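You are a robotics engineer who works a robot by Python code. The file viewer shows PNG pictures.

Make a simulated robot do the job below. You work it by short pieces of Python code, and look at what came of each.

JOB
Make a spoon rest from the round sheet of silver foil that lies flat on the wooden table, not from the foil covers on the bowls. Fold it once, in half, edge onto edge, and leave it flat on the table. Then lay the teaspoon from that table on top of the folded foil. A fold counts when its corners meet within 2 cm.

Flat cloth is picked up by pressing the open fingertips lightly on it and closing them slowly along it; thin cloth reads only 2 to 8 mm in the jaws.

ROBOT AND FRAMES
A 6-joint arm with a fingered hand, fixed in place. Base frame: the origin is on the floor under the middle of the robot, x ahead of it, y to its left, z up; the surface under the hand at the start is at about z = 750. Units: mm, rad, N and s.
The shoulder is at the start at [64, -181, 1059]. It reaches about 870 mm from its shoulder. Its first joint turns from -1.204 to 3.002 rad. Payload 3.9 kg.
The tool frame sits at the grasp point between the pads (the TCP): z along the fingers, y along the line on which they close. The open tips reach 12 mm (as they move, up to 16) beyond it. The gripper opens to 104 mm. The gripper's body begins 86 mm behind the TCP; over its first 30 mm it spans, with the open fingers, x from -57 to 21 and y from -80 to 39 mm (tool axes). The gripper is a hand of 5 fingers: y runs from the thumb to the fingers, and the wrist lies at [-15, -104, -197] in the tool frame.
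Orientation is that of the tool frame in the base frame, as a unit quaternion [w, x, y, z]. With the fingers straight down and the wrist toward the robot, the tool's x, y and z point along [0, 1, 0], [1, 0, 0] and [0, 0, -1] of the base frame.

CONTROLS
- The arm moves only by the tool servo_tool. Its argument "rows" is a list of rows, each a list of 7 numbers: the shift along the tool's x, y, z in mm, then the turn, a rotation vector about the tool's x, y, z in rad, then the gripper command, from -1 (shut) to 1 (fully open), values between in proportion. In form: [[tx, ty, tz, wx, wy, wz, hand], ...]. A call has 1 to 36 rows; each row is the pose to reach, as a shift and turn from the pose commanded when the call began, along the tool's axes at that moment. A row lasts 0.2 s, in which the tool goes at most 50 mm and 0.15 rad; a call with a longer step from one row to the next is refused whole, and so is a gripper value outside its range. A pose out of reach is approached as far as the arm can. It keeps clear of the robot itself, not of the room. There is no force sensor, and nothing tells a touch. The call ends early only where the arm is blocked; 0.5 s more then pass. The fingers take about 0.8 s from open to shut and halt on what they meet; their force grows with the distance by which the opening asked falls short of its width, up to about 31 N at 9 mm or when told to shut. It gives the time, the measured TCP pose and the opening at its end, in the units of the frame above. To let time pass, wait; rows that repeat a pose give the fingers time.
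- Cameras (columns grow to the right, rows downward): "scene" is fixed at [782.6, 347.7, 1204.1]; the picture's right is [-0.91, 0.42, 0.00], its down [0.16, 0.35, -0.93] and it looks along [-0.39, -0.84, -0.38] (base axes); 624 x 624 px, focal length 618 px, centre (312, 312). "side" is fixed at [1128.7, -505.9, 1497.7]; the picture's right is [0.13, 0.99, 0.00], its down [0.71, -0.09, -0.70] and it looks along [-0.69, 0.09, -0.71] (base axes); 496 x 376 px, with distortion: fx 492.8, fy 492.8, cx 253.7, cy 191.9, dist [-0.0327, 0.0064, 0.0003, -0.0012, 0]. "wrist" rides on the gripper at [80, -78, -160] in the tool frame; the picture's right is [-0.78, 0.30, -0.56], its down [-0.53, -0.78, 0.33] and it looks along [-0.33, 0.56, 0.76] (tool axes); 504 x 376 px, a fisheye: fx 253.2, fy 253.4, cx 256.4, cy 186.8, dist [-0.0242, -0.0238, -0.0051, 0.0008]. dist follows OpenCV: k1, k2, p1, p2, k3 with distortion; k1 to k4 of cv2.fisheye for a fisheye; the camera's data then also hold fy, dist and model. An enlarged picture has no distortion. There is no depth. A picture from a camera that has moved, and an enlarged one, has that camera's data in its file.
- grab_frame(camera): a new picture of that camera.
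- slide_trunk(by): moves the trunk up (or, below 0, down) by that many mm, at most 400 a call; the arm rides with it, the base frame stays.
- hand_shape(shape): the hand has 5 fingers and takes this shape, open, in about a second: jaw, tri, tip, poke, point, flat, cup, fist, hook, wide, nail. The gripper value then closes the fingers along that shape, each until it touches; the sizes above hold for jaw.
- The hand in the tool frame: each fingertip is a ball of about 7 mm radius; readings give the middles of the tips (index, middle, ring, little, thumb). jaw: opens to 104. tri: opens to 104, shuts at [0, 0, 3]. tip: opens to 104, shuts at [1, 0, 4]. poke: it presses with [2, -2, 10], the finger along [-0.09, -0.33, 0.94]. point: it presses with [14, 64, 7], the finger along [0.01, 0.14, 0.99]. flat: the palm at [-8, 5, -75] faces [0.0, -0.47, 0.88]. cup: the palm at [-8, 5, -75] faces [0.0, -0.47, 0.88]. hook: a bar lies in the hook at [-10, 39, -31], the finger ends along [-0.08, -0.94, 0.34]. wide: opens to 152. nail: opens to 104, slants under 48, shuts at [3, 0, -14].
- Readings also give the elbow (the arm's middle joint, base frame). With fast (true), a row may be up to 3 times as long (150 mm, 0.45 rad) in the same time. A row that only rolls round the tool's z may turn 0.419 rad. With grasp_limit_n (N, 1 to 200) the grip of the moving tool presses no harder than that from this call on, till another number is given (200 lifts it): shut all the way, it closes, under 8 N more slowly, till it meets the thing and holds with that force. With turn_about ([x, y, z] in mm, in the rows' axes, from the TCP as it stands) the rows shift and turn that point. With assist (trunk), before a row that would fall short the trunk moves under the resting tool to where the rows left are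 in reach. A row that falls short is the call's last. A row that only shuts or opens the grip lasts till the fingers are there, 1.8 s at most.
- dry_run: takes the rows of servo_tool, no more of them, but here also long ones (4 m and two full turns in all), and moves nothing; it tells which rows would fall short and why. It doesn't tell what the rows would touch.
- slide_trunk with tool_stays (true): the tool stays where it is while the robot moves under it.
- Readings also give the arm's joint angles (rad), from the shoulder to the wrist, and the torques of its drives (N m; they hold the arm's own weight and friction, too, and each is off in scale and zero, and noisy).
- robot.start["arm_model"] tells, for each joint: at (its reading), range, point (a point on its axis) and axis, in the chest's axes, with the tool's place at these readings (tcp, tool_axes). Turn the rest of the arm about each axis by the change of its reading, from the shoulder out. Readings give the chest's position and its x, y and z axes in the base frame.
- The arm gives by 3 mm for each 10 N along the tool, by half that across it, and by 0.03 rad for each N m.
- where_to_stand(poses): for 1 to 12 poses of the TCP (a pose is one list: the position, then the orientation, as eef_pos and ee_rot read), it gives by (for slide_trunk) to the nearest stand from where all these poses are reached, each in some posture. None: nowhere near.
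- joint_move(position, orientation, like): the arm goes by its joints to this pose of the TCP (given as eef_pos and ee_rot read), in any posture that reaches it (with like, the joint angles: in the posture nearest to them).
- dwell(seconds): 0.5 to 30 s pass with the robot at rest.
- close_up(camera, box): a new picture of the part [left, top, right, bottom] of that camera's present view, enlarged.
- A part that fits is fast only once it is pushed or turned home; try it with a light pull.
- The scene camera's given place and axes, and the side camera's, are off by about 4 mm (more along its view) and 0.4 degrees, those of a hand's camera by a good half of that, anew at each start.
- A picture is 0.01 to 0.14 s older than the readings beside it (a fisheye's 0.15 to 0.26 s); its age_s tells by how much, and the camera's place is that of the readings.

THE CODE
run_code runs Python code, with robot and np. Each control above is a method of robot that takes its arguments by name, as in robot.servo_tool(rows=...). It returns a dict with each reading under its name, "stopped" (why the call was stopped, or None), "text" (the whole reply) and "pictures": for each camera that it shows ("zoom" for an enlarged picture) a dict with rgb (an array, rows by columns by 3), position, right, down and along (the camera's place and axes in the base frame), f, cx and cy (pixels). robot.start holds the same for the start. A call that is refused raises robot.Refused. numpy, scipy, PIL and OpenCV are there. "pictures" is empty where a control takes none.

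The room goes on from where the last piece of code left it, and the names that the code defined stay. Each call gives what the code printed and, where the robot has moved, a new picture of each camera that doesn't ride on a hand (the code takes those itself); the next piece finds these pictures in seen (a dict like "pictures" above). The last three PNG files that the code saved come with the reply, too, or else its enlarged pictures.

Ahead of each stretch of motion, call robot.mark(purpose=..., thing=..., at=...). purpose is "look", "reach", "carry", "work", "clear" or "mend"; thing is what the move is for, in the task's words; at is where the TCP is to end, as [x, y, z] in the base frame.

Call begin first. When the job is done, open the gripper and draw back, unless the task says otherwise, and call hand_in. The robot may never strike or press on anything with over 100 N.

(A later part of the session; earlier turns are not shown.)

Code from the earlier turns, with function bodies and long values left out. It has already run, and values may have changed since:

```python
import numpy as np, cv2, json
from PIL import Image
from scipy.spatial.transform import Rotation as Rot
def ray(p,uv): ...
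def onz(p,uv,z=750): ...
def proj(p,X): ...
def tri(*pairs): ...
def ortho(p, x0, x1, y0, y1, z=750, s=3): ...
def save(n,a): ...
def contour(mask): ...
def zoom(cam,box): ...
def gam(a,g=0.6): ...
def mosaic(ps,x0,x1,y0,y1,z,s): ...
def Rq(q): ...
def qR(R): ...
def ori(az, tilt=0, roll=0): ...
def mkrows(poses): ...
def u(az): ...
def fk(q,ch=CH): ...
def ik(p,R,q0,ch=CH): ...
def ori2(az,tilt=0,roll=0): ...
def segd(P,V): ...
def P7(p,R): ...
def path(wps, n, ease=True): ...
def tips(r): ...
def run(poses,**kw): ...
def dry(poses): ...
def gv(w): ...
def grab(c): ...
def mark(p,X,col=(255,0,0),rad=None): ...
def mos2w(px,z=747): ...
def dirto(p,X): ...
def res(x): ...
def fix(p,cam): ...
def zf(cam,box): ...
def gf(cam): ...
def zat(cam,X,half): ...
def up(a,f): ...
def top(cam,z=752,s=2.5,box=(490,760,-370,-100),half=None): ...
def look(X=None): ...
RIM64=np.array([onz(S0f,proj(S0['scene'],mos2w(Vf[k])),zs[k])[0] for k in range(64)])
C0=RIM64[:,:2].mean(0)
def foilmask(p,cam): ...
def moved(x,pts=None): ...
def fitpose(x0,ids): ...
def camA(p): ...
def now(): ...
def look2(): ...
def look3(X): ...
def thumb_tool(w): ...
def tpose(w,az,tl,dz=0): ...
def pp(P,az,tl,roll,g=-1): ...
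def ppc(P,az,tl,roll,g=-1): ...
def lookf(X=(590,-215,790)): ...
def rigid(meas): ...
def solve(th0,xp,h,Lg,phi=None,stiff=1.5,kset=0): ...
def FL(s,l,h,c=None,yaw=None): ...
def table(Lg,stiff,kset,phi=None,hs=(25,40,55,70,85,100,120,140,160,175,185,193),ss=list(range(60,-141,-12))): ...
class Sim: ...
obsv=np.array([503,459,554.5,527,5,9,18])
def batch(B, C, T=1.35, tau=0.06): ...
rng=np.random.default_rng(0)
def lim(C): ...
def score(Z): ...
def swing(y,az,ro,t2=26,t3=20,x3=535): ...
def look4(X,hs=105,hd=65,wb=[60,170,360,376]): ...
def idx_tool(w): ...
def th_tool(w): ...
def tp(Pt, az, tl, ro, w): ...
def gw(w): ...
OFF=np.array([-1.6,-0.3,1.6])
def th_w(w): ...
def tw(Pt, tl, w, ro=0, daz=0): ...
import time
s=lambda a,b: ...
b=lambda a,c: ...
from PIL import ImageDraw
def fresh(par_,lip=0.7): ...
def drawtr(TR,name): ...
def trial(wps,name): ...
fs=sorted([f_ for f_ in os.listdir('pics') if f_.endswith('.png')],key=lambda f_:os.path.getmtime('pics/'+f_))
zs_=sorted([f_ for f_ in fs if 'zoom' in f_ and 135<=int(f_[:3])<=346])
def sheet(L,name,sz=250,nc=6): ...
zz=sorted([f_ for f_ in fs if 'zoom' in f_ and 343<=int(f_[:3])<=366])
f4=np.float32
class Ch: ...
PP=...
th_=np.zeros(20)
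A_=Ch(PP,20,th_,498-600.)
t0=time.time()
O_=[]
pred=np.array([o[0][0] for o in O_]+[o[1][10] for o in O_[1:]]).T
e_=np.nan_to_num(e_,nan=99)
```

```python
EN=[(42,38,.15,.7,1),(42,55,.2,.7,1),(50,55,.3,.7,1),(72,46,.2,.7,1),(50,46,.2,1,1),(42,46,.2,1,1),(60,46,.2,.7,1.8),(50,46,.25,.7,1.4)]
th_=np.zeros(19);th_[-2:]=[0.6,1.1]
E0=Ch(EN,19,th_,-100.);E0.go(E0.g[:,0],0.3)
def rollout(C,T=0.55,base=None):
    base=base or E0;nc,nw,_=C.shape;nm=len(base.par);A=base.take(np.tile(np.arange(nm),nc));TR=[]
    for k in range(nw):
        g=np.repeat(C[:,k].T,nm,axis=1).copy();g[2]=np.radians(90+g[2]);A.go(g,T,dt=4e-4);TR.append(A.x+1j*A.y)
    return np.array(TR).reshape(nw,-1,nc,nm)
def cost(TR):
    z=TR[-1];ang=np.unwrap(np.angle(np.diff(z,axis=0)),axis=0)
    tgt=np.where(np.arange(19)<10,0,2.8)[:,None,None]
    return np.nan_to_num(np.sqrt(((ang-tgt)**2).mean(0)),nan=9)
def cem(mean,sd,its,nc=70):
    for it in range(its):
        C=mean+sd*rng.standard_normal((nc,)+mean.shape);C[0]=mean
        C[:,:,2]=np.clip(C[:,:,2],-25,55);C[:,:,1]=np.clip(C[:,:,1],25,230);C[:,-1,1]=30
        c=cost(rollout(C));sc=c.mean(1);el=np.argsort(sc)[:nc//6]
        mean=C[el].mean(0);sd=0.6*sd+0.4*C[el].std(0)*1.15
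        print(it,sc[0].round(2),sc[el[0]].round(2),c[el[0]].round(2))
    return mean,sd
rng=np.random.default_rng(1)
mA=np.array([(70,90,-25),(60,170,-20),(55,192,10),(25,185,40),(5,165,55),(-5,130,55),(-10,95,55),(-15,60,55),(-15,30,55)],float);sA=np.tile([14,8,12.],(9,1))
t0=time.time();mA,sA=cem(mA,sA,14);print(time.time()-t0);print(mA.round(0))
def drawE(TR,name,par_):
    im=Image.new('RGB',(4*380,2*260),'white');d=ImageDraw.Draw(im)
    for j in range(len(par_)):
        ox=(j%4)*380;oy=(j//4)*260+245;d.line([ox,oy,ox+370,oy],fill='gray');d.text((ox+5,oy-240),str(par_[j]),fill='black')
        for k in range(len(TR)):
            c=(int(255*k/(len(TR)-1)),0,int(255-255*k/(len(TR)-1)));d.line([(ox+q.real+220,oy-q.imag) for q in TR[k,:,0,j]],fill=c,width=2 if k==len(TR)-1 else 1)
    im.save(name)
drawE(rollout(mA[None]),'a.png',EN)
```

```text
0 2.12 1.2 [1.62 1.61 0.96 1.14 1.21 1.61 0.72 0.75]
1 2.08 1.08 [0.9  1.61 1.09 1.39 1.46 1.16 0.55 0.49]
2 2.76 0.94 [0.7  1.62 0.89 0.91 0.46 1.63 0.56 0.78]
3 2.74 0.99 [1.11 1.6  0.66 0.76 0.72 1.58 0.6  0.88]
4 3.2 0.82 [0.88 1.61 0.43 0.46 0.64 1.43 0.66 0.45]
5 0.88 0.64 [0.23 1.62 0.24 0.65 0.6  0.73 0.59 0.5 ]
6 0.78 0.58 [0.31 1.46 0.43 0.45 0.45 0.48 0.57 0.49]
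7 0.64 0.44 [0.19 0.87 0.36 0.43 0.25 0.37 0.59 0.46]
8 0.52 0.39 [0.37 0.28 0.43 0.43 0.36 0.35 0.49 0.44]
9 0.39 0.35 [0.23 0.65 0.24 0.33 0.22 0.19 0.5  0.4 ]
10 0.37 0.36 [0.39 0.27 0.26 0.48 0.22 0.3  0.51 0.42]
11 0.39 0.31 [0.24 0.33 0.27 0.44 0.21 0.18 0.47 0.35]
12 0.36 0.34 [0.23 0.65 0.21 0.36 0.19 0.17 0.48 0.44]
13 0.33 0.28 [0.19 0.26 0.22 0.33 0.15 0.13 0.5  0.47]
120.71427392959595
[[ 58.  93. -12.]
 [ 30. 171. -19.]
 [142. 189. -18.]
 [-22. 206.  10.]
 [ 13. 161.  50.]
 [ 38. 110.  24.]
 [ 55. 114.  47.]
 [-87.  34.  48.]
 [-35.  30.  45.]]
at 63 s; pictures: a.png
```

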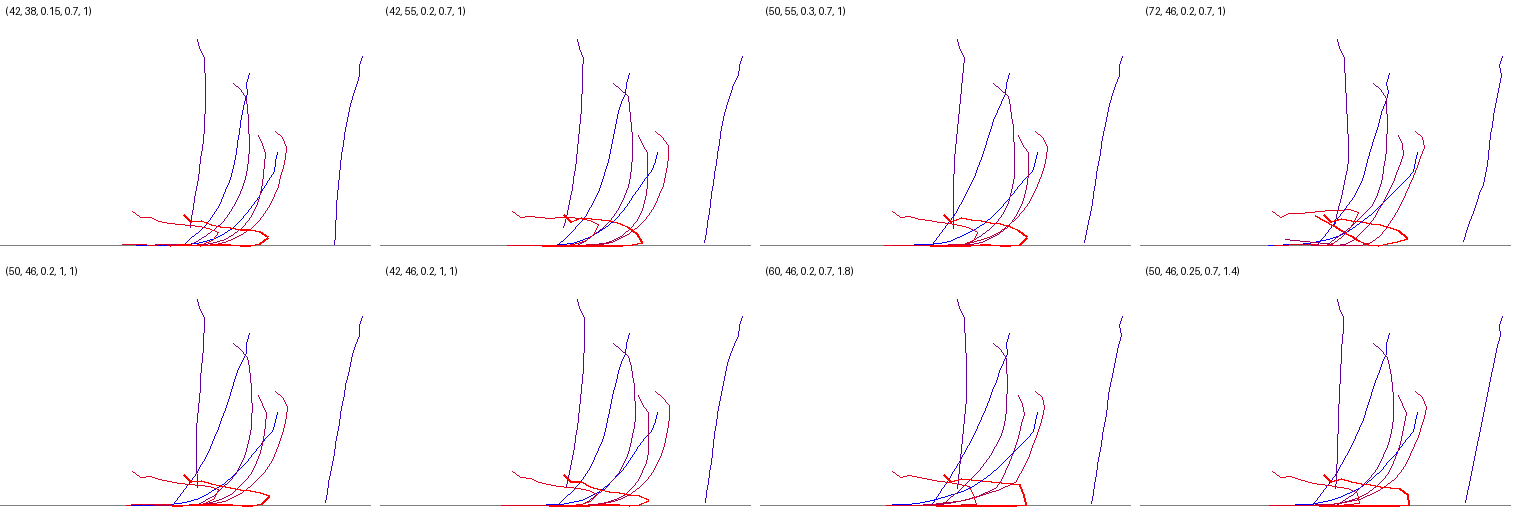

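```python
def tq(Pt,az,tl,ro,w):
    R=ori(az,tl,ro);return (np.array(Pt,float)-OFF-R.apply(th_tool(w)),R,gw(w))
def tl0(w,d=2.2): return np.degrees(d/(w+14.4))
TA=np.array([638,-288,756.3]);azA=74
app=path([tq(TA+[3,-2,40],70,2,1,6),tq(TA+[0,0,12],azA,tl0(10),1,10),tq(TA,azA,tl0(10),1,10)],10)
strA=[tq(TA,azA,tl0(w_),1,w_) for w_ in np.linspace(10,104,17)[1:]]
dry(app+strA)
print(robot.dry_run(rows=mkrows(app+strA))['text'][:600])
# reach near the spoon
for az_ in(10,0):
  for ro in(0,-15):
    B0=np.array([474,-662.]);ps=[]
    for d,h,tl in[(150,60,0),(140,80,10),(100,88,25),(60,75,40),(25,40,45)]:
        R=Rot.from_rotvec(np.r_[-u(az_+90),0]*np.radians(tl))*ori(az_,0,ro);ps.append((np.r_[B0+d*u(az_),750+h],R,-1))
    print(az_,ro,end=' ');print(robot.dry_run(rows=mkrows([(np.array([700,-400,800.]),ps[0][1],-1),(np.array([660,-520,805.]),ps[0][1],-1)]+ps))['text'].split('\n')[0][:400])
```

```text
every row is in reach
every row is in reach
fingertips at the last pose, as now bent (base frame): [[657.0, -197.0, 757.0], [674.0, -200.0, 756.0], [689.0, -206.0, 760.0], [705.0, -209.0, 772.0], [644.0, -264.0, 756.0]]
10 0 would fall short: row 3, 4, 7 (row 3: the arm is stretched; short by 50.0 mm and 0.0 rad; another posture of the arm reaches the last pose; with assist the robot looks for a place from which the rows are in reach)
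10 -15 would fall short: row 6, 7 (row 6: the arm can't take that pose from this posture; short by 28.0 mm and 0.192 rad; another posture of the arm reaches the last pose; with assist the robot looks for a place from which the rows are in reach)
0 0 would fall short: row 3, 4, 6, 7 (row 3: the arm is stretched; short by 52.0 mm and 0.0 rad; another posture of the arm reaches the last pose; with assist the robot looks for a place from which the rows are in reach)
0 -15 would fall short: row 6, 7 (row 6: the arm can't take that pose from this posture; short by 26.0 mm and 0.175 rad; the last pose is in reach with the trunk moved by 50.0 mm; with assist the robot looks for a place from which the rows are in reach)
at 63 s; pictures: scene, side
```

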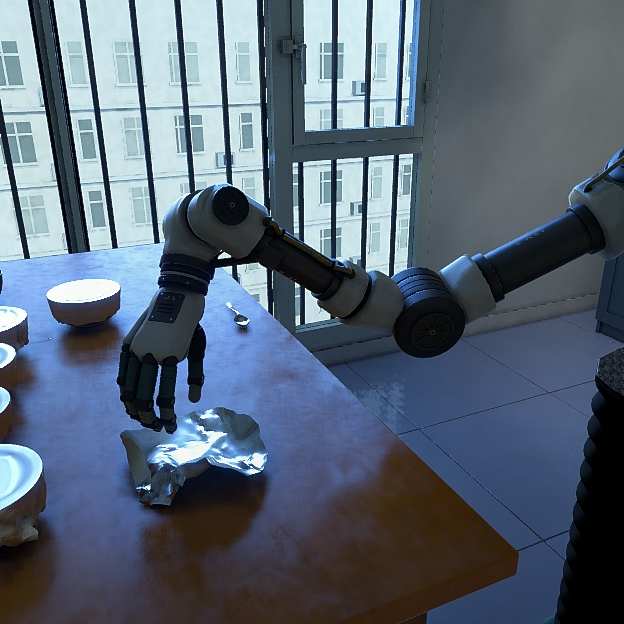

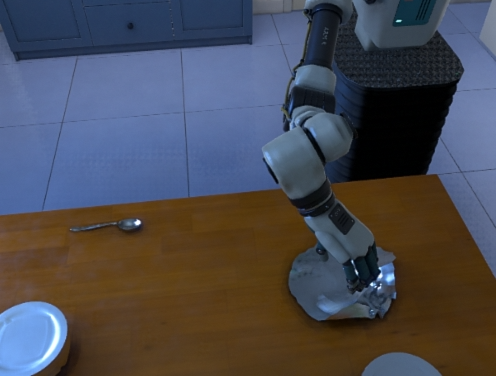

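```python
robot.mark(purpose='mend',thing='silver foil',at=[float(v) for v in strA[-1][0]])
r=run(app,grasp_limit_n=1)
tt=tips(r)
if r['stopped'] is None and abs(tt[4,2]-757.5)<3:
    r=run(strA,grasp_limit_n=8)
Zb,Zs,Zw=look4(np.array([655,-272,760.]),wb=[60,120,360,376])
```

```text
stopped None t 65.0 pos [642.2, -277.5, 764.4] err [-0.73 -1.24  6.01] roterr [-0.03 -0.05  0.16] w 8.8
 tips [[6.4, 11.9, 3.7], [-10.7, 12.4, 4.2], [-26.7, 13.2, 1.0], [-42.5, 14.5, -12.4], [-0.1, -13.4, 3.2]]
 tips base [[639.4, -264.0, 761.9], [656.0, -268.2, 761.2], [671.5, -272.2, 764.1], [638.6, -290.1, 760.0]]
 tq [13.73, 2.86, 0.32, 4.91, -0.07, 0.24, -0.29] chest [28.4, -3.3, 1066.8]
stopped None t 68.8 pos [654.2, -232.1, 761.0] err [-1.75 -1.24  2.6 ] roterr [-0.09 -0.14 -0.24] w 97.7
 tips [[5.6, 58.6, 3.3], [-10.9, 60.1, 3.6], [-27.6, 59.6, 0.1], [-42.5, 57.3, -19.4], [-0.4, -60.1, 1.1]]
 tips base [[664.7, -174.1, 759.0], [681.0, -177.1, 758.4], [697.0, -182.2, 761.7], [638.2, -290.0, 758.7]]
 tq [16.71, 2.28, 0.3, 6.2, -0.06, 0.2, -0.25] chest [28.8, -2.2, 1065.8]
at 69 s; pictures: scene, side, a.png, b.png, c.png
```

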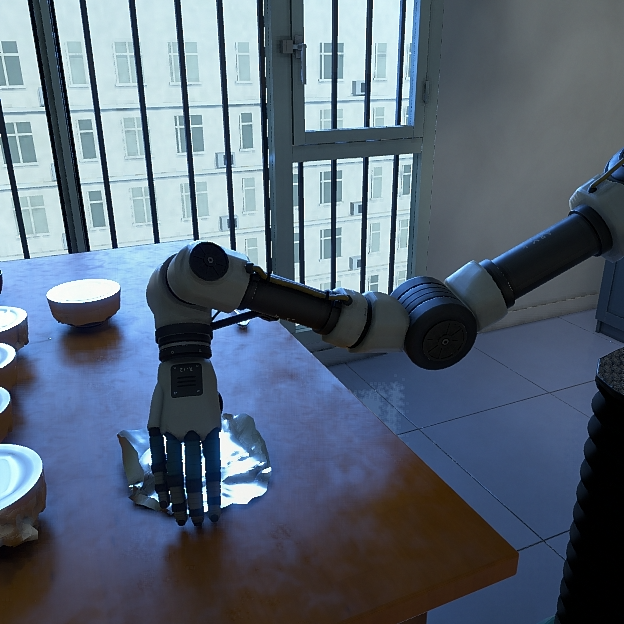

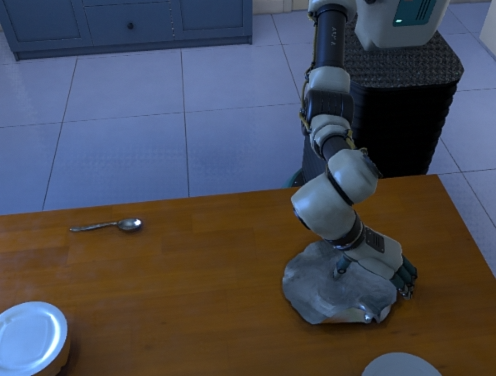

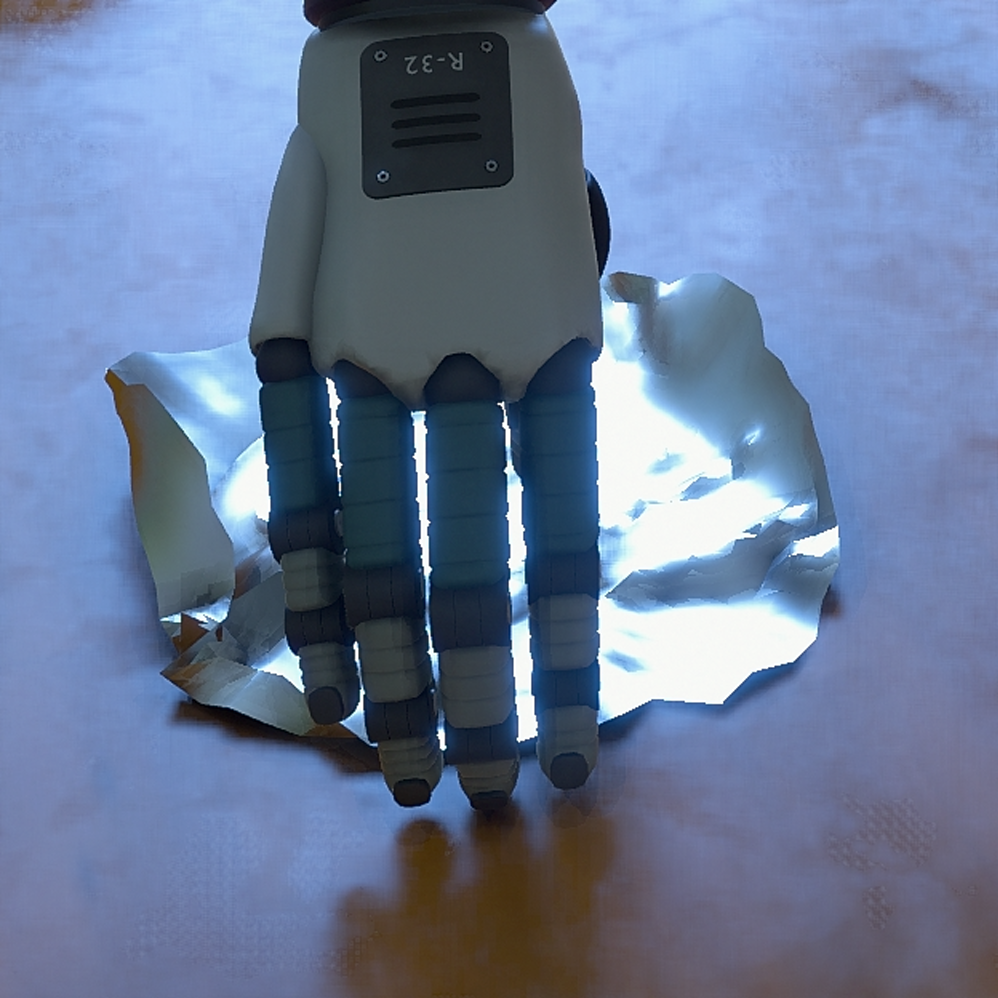

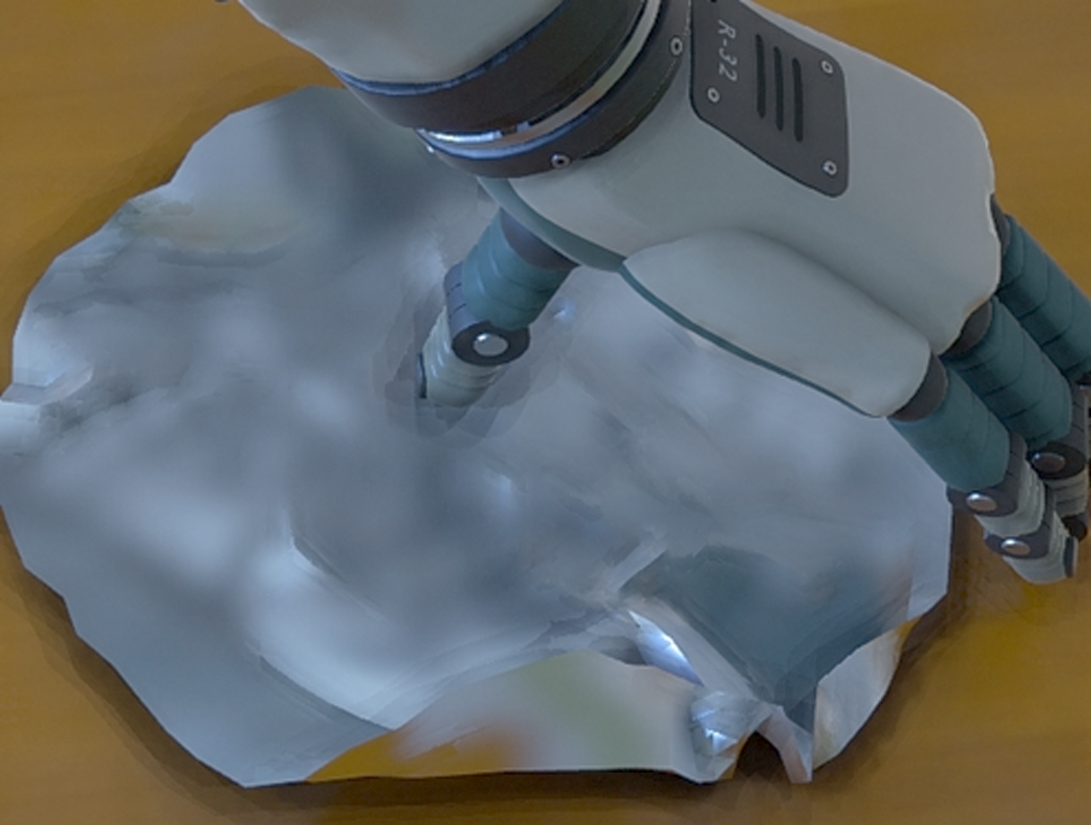

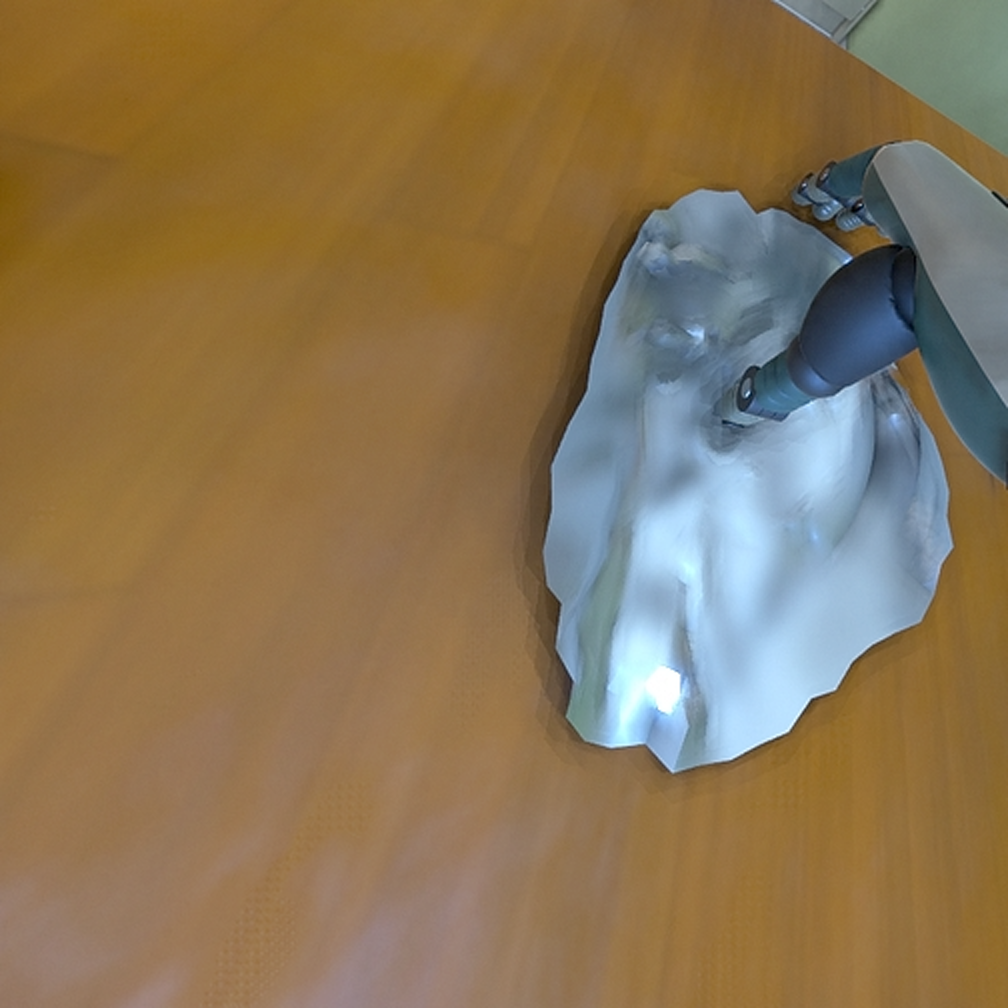

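```python
cw=lambda a,c:np.array([a,c])/2.
print('left tip',tri((Zb,b(722,703)),(Zw,cw(737,190))),'notch19',tri((Zb,b(650,700)),(Zw,cw(757,213))))
print('right tip',tri((Zs,s(0,400)),(Zw,cw(675,772))),tri((Zs,s(13,380)),(Zw,cw(647,745))))
print('hem right end',tri((Zb,b(107,372)),(Zw,cw(922,622))),tri((Zb,b(107,372)),(Zw,cw(953,545))),'hem top',tri((Zb,b(205,462)),(Zs,s(590,650))),tri((Zb,b(235,560)),(Zs,s(695,685))))
print('corner',tri((Zb,b(161,672)),(Zs,s(810,780))))
print('near',tri((Zb,b(765,345)),(Zs,s(168,182))),tri((Zb,b(752,295)),(Zs,s(133,200))),tri((Zb,b(808,403)),(Zs,s(225,118))),tri((Zb,b(808,403)),(Zw,cw(543,552))))
def go2(S,pins,T,dt=3e-4,wall=None):
    # pins: {node:(x0,y0,x1,y1)}
    n=int(T/dt);x,y,vx,vy,a0,kb,ay,mu,ks=S.x,S.y,S.vx,S.vy,S.a0,S.kb,S.ay,S.mu,S.ks;im=(dt/S.m)[:,None].astype(f4);q=np.zeros_like(x[1:]);F={k:0 for k in pins};F['w']=0;cnt=0
    st={k:(x[k].copy(),y[k].copy()) for k in pins}
    for i in range(n):
        ex=x[1:]-x[:-1];ey=y[1:]-y[:-1];l=np.sqrt(ex*ex+ey*ey);ex/=l;ey/=l;ux=vx[1:]-vx[:-1];uy=vy[1:]-vy[:-1]
        an=np.arctan2(ex[:-1]*ey[1:]-ey[:-1]*ex[1:],ex[:-1]*ex[1:]+ey[:-1]*ey[1:]);el=np.minimum(np.maximum(an-a0,-ay),ay);a0=an-el
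        om=(uy*ex-ux*ey)/l;M=kb*(el+1e-4*(om[1:]-om[:-1]));q[:-1]=M;q[-1]=0;q[1:]-=M;q/=l
        ft=-ks*(l-10+1e-4*(ux*ex+uy*ey));fx=ex*ft-ey*q;fy=ey*ft+ex*q
        vx*=1-4*dt;vy*=1-4*dt;vy-=9810*dt
        vx[1:]+=fx*im[1:];vx[:-1]-=fx*im[:-1];vy[1:]+=fy*im[1:];vy[:-1]-=fy*im[:-1]
        jn=np.minimum(np.maximum(-y/dt-vy,0),np.maximum(-vy,0)+20);vy+=jn;jn*=mu;vx-=np.minimum(np.maximum(vx,-jn),jn)
        t=0.5-0.5*np.cos(np.pi*(i+1)/n);rec=i>0.5*n;cnt+=rec
        if wall is not None:
            j=np.maximum((wall-x[0])/dt-vx[0],0);vx[0]+=j
            if rec:F['w']=F['w']+j*S.m[0]/dt
        for k,(X,Y) in pins.items():
            nx=(st[k][0]+(X-st[k][0])*t-x[k])/dt;ny=(st[k][1]+(Y-st[k][1])*t-y[k])/dt
            if rec:F[k]=F[k]+((nx-vx[k])+1j*(ny-vy[k]))*S.m[k]/dt
            vx[k]=nx;vy[k]=ny
        x+=dt*vx;y+=dt*vy
    S.a0=a0;return {k:v/cnt/(S.m.sum()*9810) for k,v in F.items()}
EN2=[(42,38,.15,1,1),(42,55,.2,1,1),(50,55,.3,1,1),(72,46,.2,1,1),(50,46,.2,1,1),(35,46,.2,1,1),(60,46,.2,1,1.5),(72,65,.25,1,1.2)]
snap=lambda S:(S.x+1j*S.y)[:,None,:]
th_=-0.03*np.sin(np.pi*(np.arange(20)-9.5)/10)*-1*-1
A_=Ch(EN2,20,th_,-100.);TR=[snap(A_)]
for a_ in(77,70,55,40,25):
    F_=go2(A_,{2:(-a_,0),18:(a_,0)},0.6);TR.append(snap(A_));print(a_,F_[2].real.round(2))
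go2(A_,{},0.8);TR.append(snap(A_));drawE(np.array(TR),'a.png',EN2)
th_=np.zeros(19);A_=Ch(EN,19,th_,-100.);TR=[snap(A_)]
for an_,tl in[(25,-25),(50,-20),(70,-5),(90,15),(110,30),(130,45),(150,50),(165,50)]:
    g_=85*np.exp(1j*np.radians(an_))+(8j if an_>140 else 0);d_=5*np.exp(1j*np.radians(90+tl))
    F_=go2(A_,{19:((g_+d_).real,(g_+d_).imag),18:((g_-d_).real,(g_-d_).imag)},0.6,wall=-100);TR.append(snap(A_));print(an_,F_['w'].round(2))
go2(A_,{},0.8,wall=-100);TR.append(snap(A_));drawE(np.array(TR),'b.png',EN)
```

```text
left tip (array([ 626.37, -182.88,  752.95]), [0.6211095314275161, 0.6211095314273445]) notch19 (array([ 640.76, -191.95,  751.93]), [0.8674339864287898, 0.8674339864285755])
right tip (array([ 632.65, -385.56,  755.24]), [0.7466870327408724, 0.7466870327407756]) (array([ 624.53, -380.94,  750.1 ]), [0.8539234350868441, 0.8539234350870822])
hem right end (array([ 737.37, -366.51,  763.74]), [1.14830201399415, 1.1483020139940932]) (array([ 739.5 , -336.18,  782.49]), [1.0996525210725903, 1.0996525210727761]) hem top (array([ 724.24, -285.42,  783.38]), [0.2666369618920857, 0.2666369618921547]) (array([ 724.29, -262.29,  768.48]), [2.112451114988475, 2.1124511149884015])
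corner (array([ 744.6 , -242.31,  758.41]), [0.24669955140727823, 0.24669955140735328])
near (array([ 564.93, -335.23,  741.52]), [3.379358907352547, 3.3793589073524695]) (array([ 568.46, -345.74,  749.03]), [8.232587299872405, 8.232587299872398]) (array([ 553.41, -317.05,  736.21]), [3.926760711559521, 3.9267607115595125]) (array([ 569.12, -326.71,  735.42]), [15.792345402310579, 15.792345402310541])
77 [2.9  2.91 2.92 2.91 2.9  2.91 2.91 2.93]
70 [10.2  10.21 10.22 10.22 10.2  10.21 10.22 10.25]
55 [25.99 26.   26.01 26.02 25.99 26.   26.01 26.05]
40 [43.47 43.48 43.49 43.51 43.47 43.48 43.51 43.54]
25 [60.95 60.96 60.96 61.03 60.95 60.96  0.27 26.39]
25 [0.   0.   0.   0.06 0.   0.   0.06 0.01]
50 [0.   0.   0.   0.32 0.02 0.   0.3  0.11]
70 [0.11 0.14 0.22 0.3  0.16 0.14 0.3  0.14]
90 [0.11 0.15 0.22 0.29 0.16 0.15 0.3  0.14]
110 [0.12 0.15 0.22 0.29 0.17 0.15 0.3  0.15]
130 [0.15 0.15 0.22 0.3  0.22 0.15 0.3  0.22]
150 [0.31 0.15 0.23 0.57 0.4  0.21 0.55 0.38]
165 [0.34 0.15 0.27 0.66 0.44 0.35 0.64 0.43]
at 69 s; pictures: a.png, b.png
```

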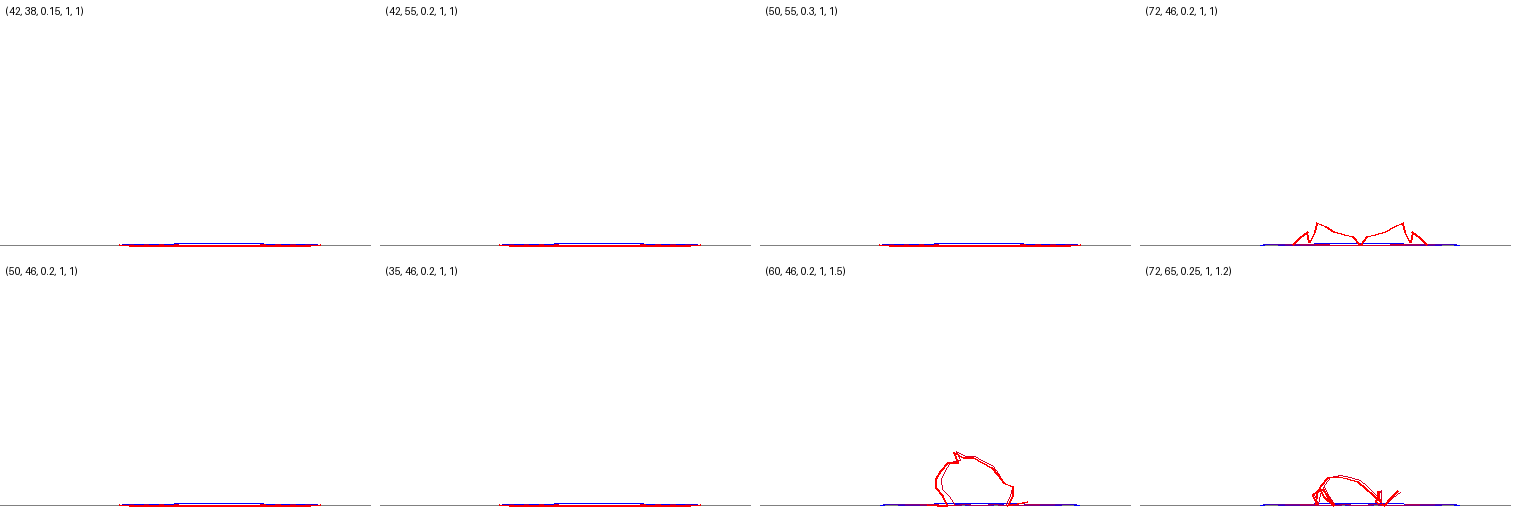

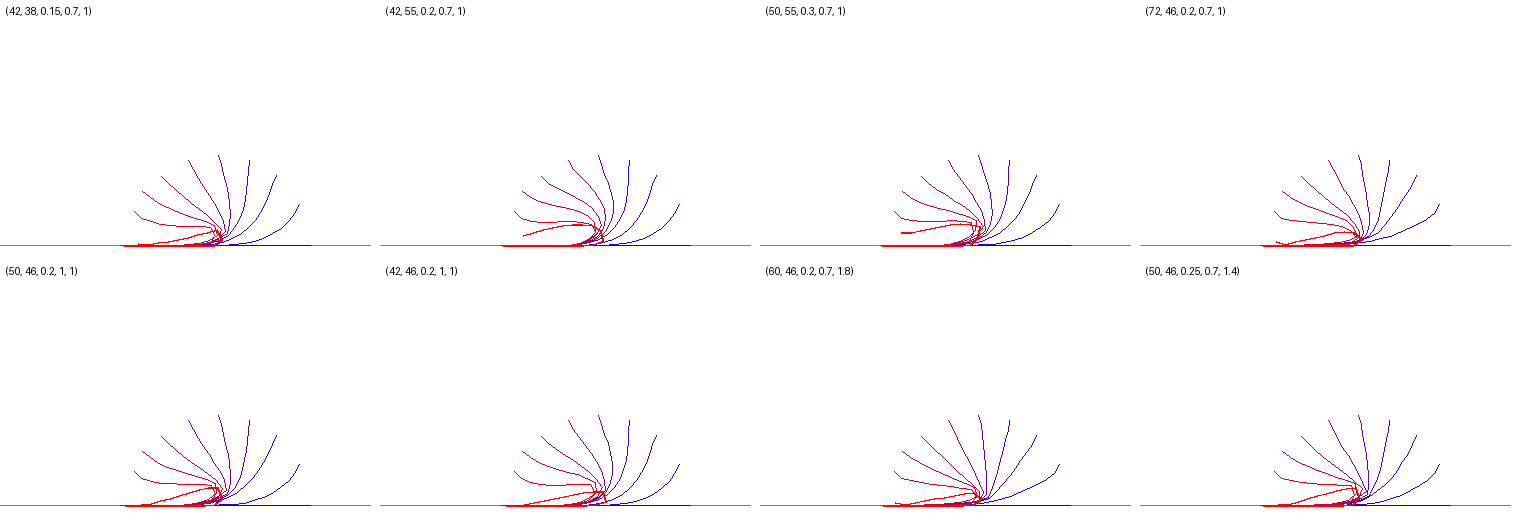

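```python
print(np.round(RIM64[[18,19,20,21,22,49,50,51,52,53,3,35,33,39]],1))
print(np.round(np.linalg.norm(RIM64[:,:2]-C0[:2],axis=1),0))
for alt in[{19:[640.76,-191.95,752],20:[626.37,-182.88,753],51:[624.53,-380.94,750],52:[632.65,-385.56,755]},{19:[640.76,-191.95,752],20:[626.37,-182.88,753],50:[624.53,-380.94,750],51:[632.65,-385.56,755]}]:
    print(rigid(alt))
Zs=zat('side',np.array([645,-285,760.]),72);save('b.png',up(gam(Zs['rgb']),2.2))
```

```text
[[ 632.8 -136.9  751.9]
 [ 623.2 -139.9  751.8]
 [ 612.5 -127.6  754.5]
 [ 602.2 -130.9  756.8]
 [ 590.7 -129.8  756.2]
 [ 602.4 -337.3  753.3]
 [ 611.9 -340.4  753.4]
 [ 622.  -336.5  753.8]
 [ 632.1 -338.3  753.6]
 [ 641.8 -332.2  754.1]
 [ 725.4 -236.7  753.9]
 [ 523.2 -235.5  752.3]
 [ 532.6 -217.9  752.7]
 [ 533.2 -272.4  752.1]]
[110. 105. 105. 102. 101. 100. 100.  98.  98.  99.  96.  99.  98.  98.  99. 100.  97. 100. 101.  98. 111. 109. 113. 112. 107. 109. 104. 103.  99.  99.  98.
  95.  95.  93.  97. 101. 101. 102. 101.  97. 100. 104. 107. 108. 106. 104. 108. 105. 104. 102. 103.  99. 101.  96.  97. 102. 108. 109. 106. 111. 108. 112.
 111. 110.]
pose [  8.47 -49.46  -3.97] centre [ 632.23 -287.08] 6.334415972378764
[  8.47 -49.46  -3.97]
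pose [ 13.61 -50.53  -1.08] centre [ 637.37 -288.15] 9.716025185450121
[ 13.61 -50.53  -1.08]
at 70 s; pictures: b.png
```

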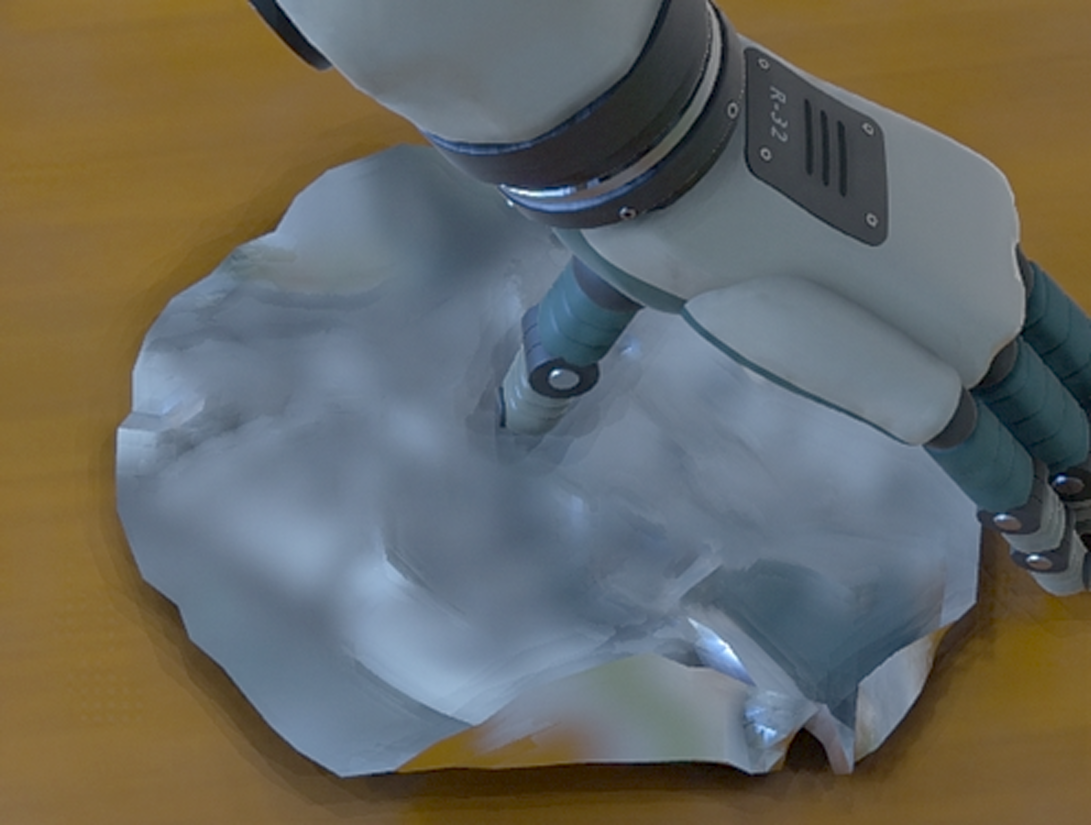

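```python
def topv(p,z=752,cx=650,cy=-285,h=130,k=4):
    n=2*h*k;yy=cy+h-(np.arange(n)+.5)/k;xx=cx+h-(np.arange(n)+.5)/k
    X,Y=np.meshgrid(xx,yy,indexing='ij');uv=proj(p,np.c_[X.ravel(),Y.ravel(),np.full(X.size,z)]).reshape(n,n,2).astype(np.float32)
    return cv2.remap(np.asarray(gam(p['rgb'],0.8)).astype(np.uint8),uv[...,0],uv[...,1],cv2.INTER_LINEAR)
def tvgrid(im,cx=650,cy=-285,h=130,k=4,FP=None):
    im=im.copy();px=lambda x,y:(int((cy+h-y)*k),int((cx+h-x)*k))
    for x in range(int((cx-h)//20+1)*20,int(cx+h),20): cv2.putText(im,str(x),(2,px(x,0)[1]+4),0,0.4,(255,255,0));cv2.line(im,(35,px(x,0)[1]),(45,px(x,0)[1]),(255,255,0))
    for y in range(int((cy-h)//20+1)*20,int(cy+h),20): cv2.putText(im,str(y),(px(0,y)[0]-20,12),0,0.4,(255,255,0));cv2.line(im,(px(0,y)[0],15),(px(0,y)[0],25),(255,255,0))
    if FP is not None:
        Q=moved(FP)
        for i,q in enumerate(Q):
            cv2.line(im,px(*q[:2]),px(*Q[(i+1)%64,:2]),(255,0,0))
            if i%4==3: cv2.putText(im,str(i),px(*q[:2]),0,0.45,(0,255,0))
    return im
FP=np.array([655-C0[0],-288-C0[1],8.])
Image.fromarray(tvgrid(topv(Zs),FP=FP)).save('a.png');Image.fromarray(tvgrid(topv(Zb),FP=FP)).save('b.png');Image.fromarray(tvgrid(topv(Zw),FP=FP)).save('c.png')
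```

```text
at 70 s; pictures: a.png, b.png, c.png
```

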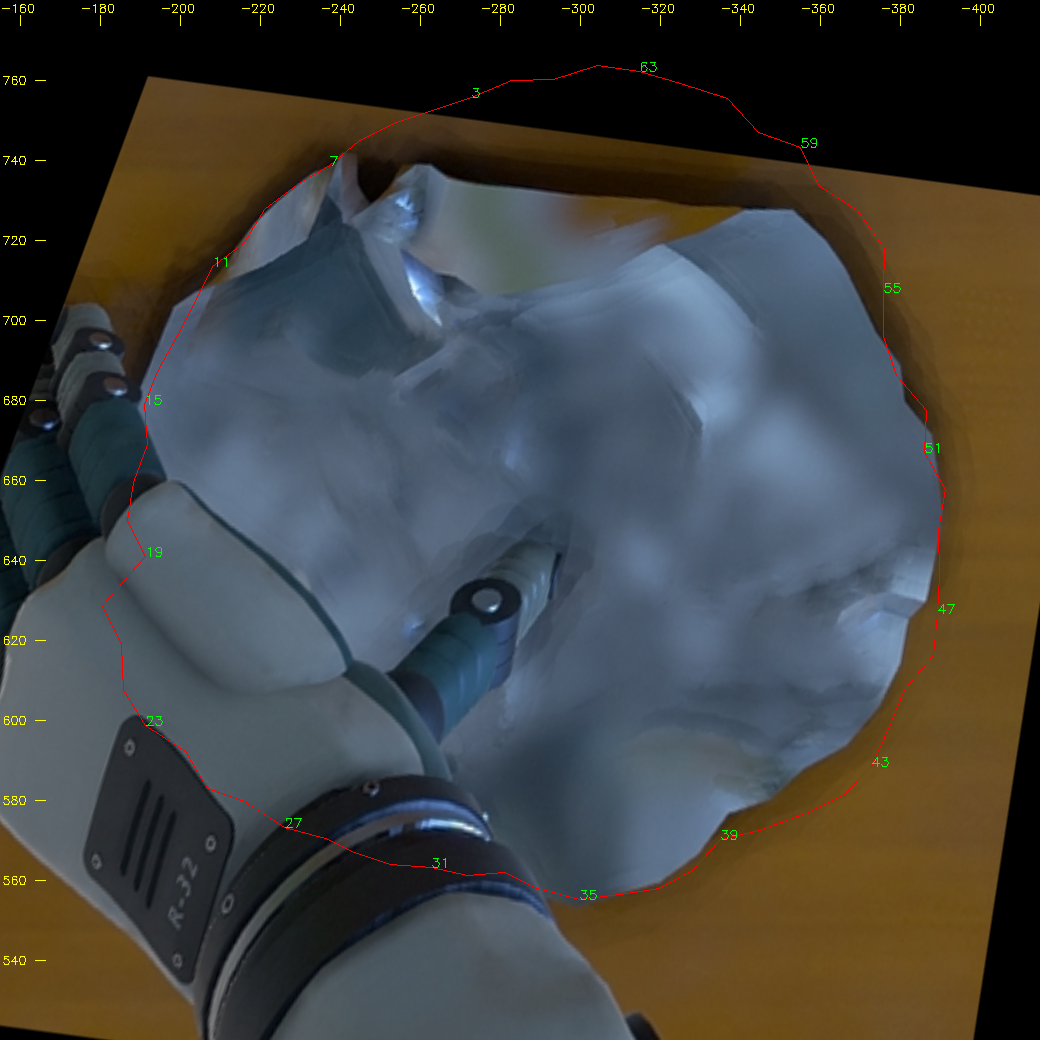

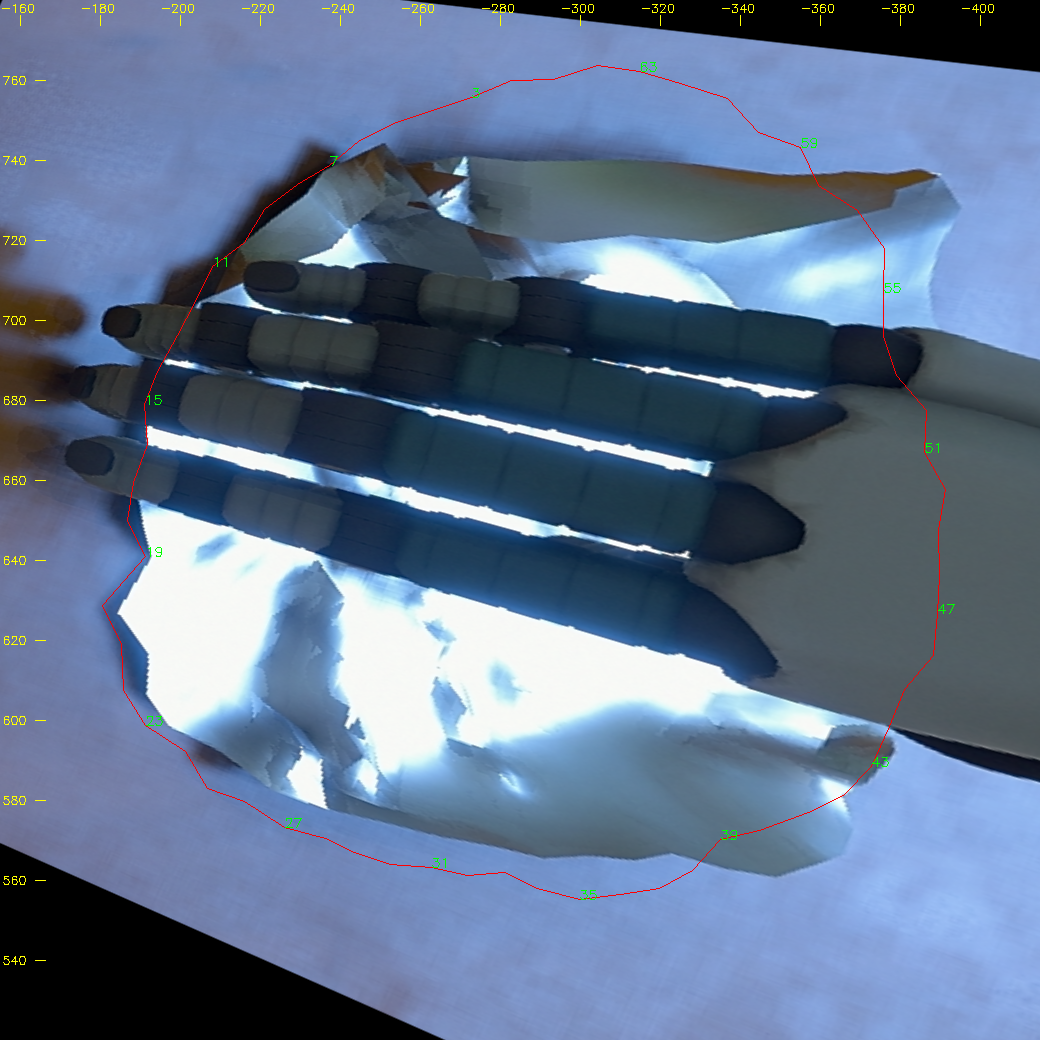

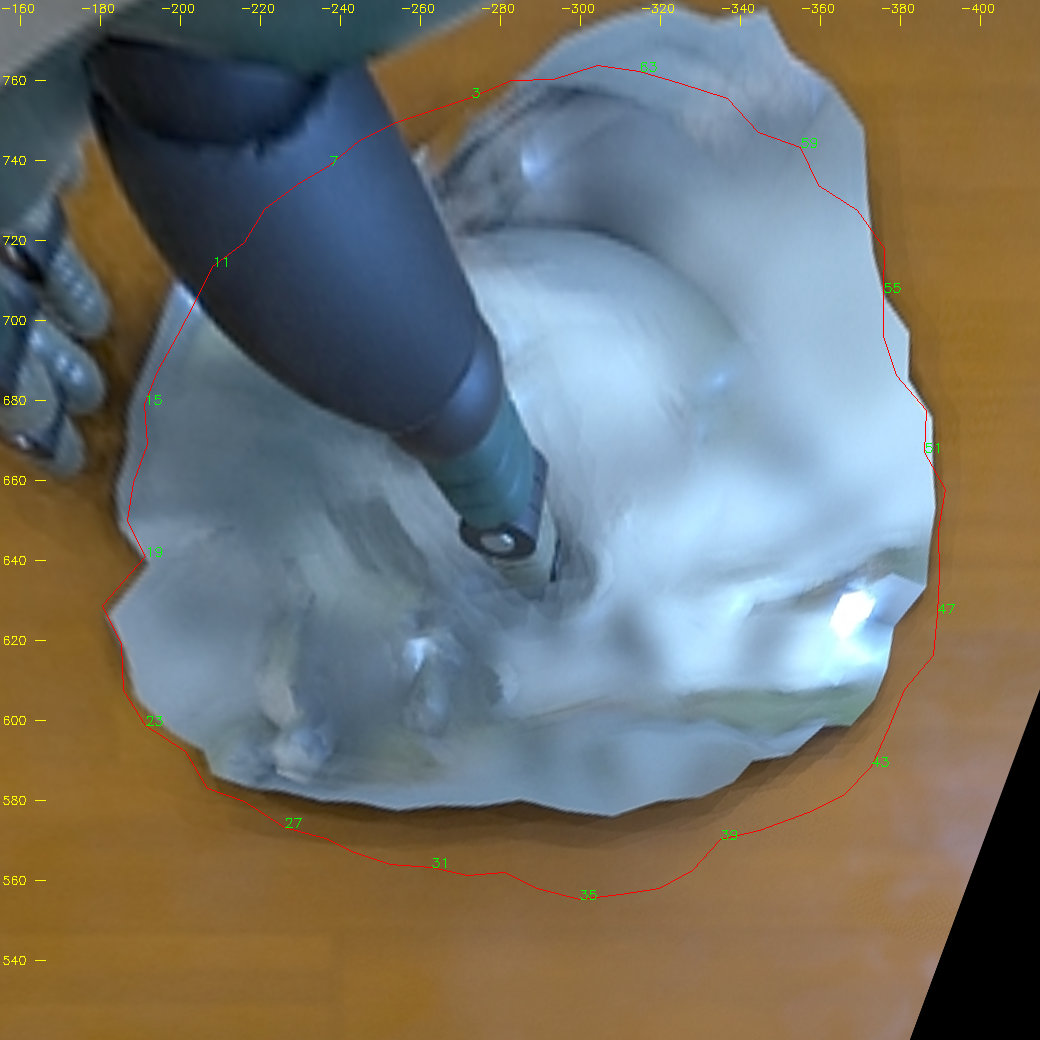

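```python
TC=np.array([650,-286,756.3]);azC=27
app=path([tq([639,-288,772],73,2,1,100),tq([644,-288,783],60,2,1,48),tq(TC+[0,0,20],33,3,1,6),tq(TC+[0,0,6],azC,tl0(10),1,10),tq(TC,azC,tl0(10),1,10)],13);app.append(app[-1])
strC=[tq(TC,azC,tl0(w_),1,w_) for w_ in np.linspace(10,98,17)[1:]]
print([round((p_[2]+1)*76) for p_ in app])
if dry(app+strC):
    robot.mark(purpose='mend',thing='silver foil',at=[float(v) for v in strC[-1][0]])
    r=run(app,grasp_limit_n=1)
    if r['stopped'] is None and abs(tips(r)[4,2]-758)<3: r=run(strC,grasp_limit_n=8)
    Zb,Zs,Zw=look4(np.array([665,-280,760.]),hs=110,hd=72,wb=[100,130,350,376])
```

```text
[103, 101, 93, 79, 62, 45, 34, 23, 12, 7, 9, 10, 10, 10]
every row is in reach
stopped None t 72.8 pos [661.4, -282.3, 763.4] err [-0.84 -1.97  5.01] roterr [-0.25  0.03  0.19] w 9.6
 tips [[6.0, 12.0, 4.6], [-11.1, 11.5, 3.8], [-27.8, 13.0, 0.2], [-43.3, 13.5, -12.1], [0.7, -13.1, 2.5]]
 tips base [[669.7, -271.3, 760.1], [676.9, -286.8, 760.5], [685.5, -301.2, 763.9], [649.6, -287.4, 759.7]]
 tq [11.58, 3.85, 0.52, 4.45, -0.52, 0.52, -0.36] chest [25.4, -3.0, 1066.1]
stopped None t 76.5 pos [700.4, -259.4, 761.4] err [-1.24  0.85  3.  ] roterr [-0.16  0.19 -0.06] w 95.2
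 tips [[5.9, 55.3, 3.8], [-10.8, 57.0, 4.4], [-27.2, 56.0, 0.2], [-42.3, 52.1, -15.6], [0.6, -59.3, 2.3]]
 tips base [[747.0, -228.9, 759.0], [756.1, -243.0, 758.1], [762.6, -258.1, 761.9], [647.4, -285.8, 757.8]]
 tq [16.67, 2.92, 0.3, 6.6, -0.38, 0.53, -0.24] chest [28.3, -2.5, 1065.9]
at 77 s; pictures: scene, side, a.png, b.png, c.png
```

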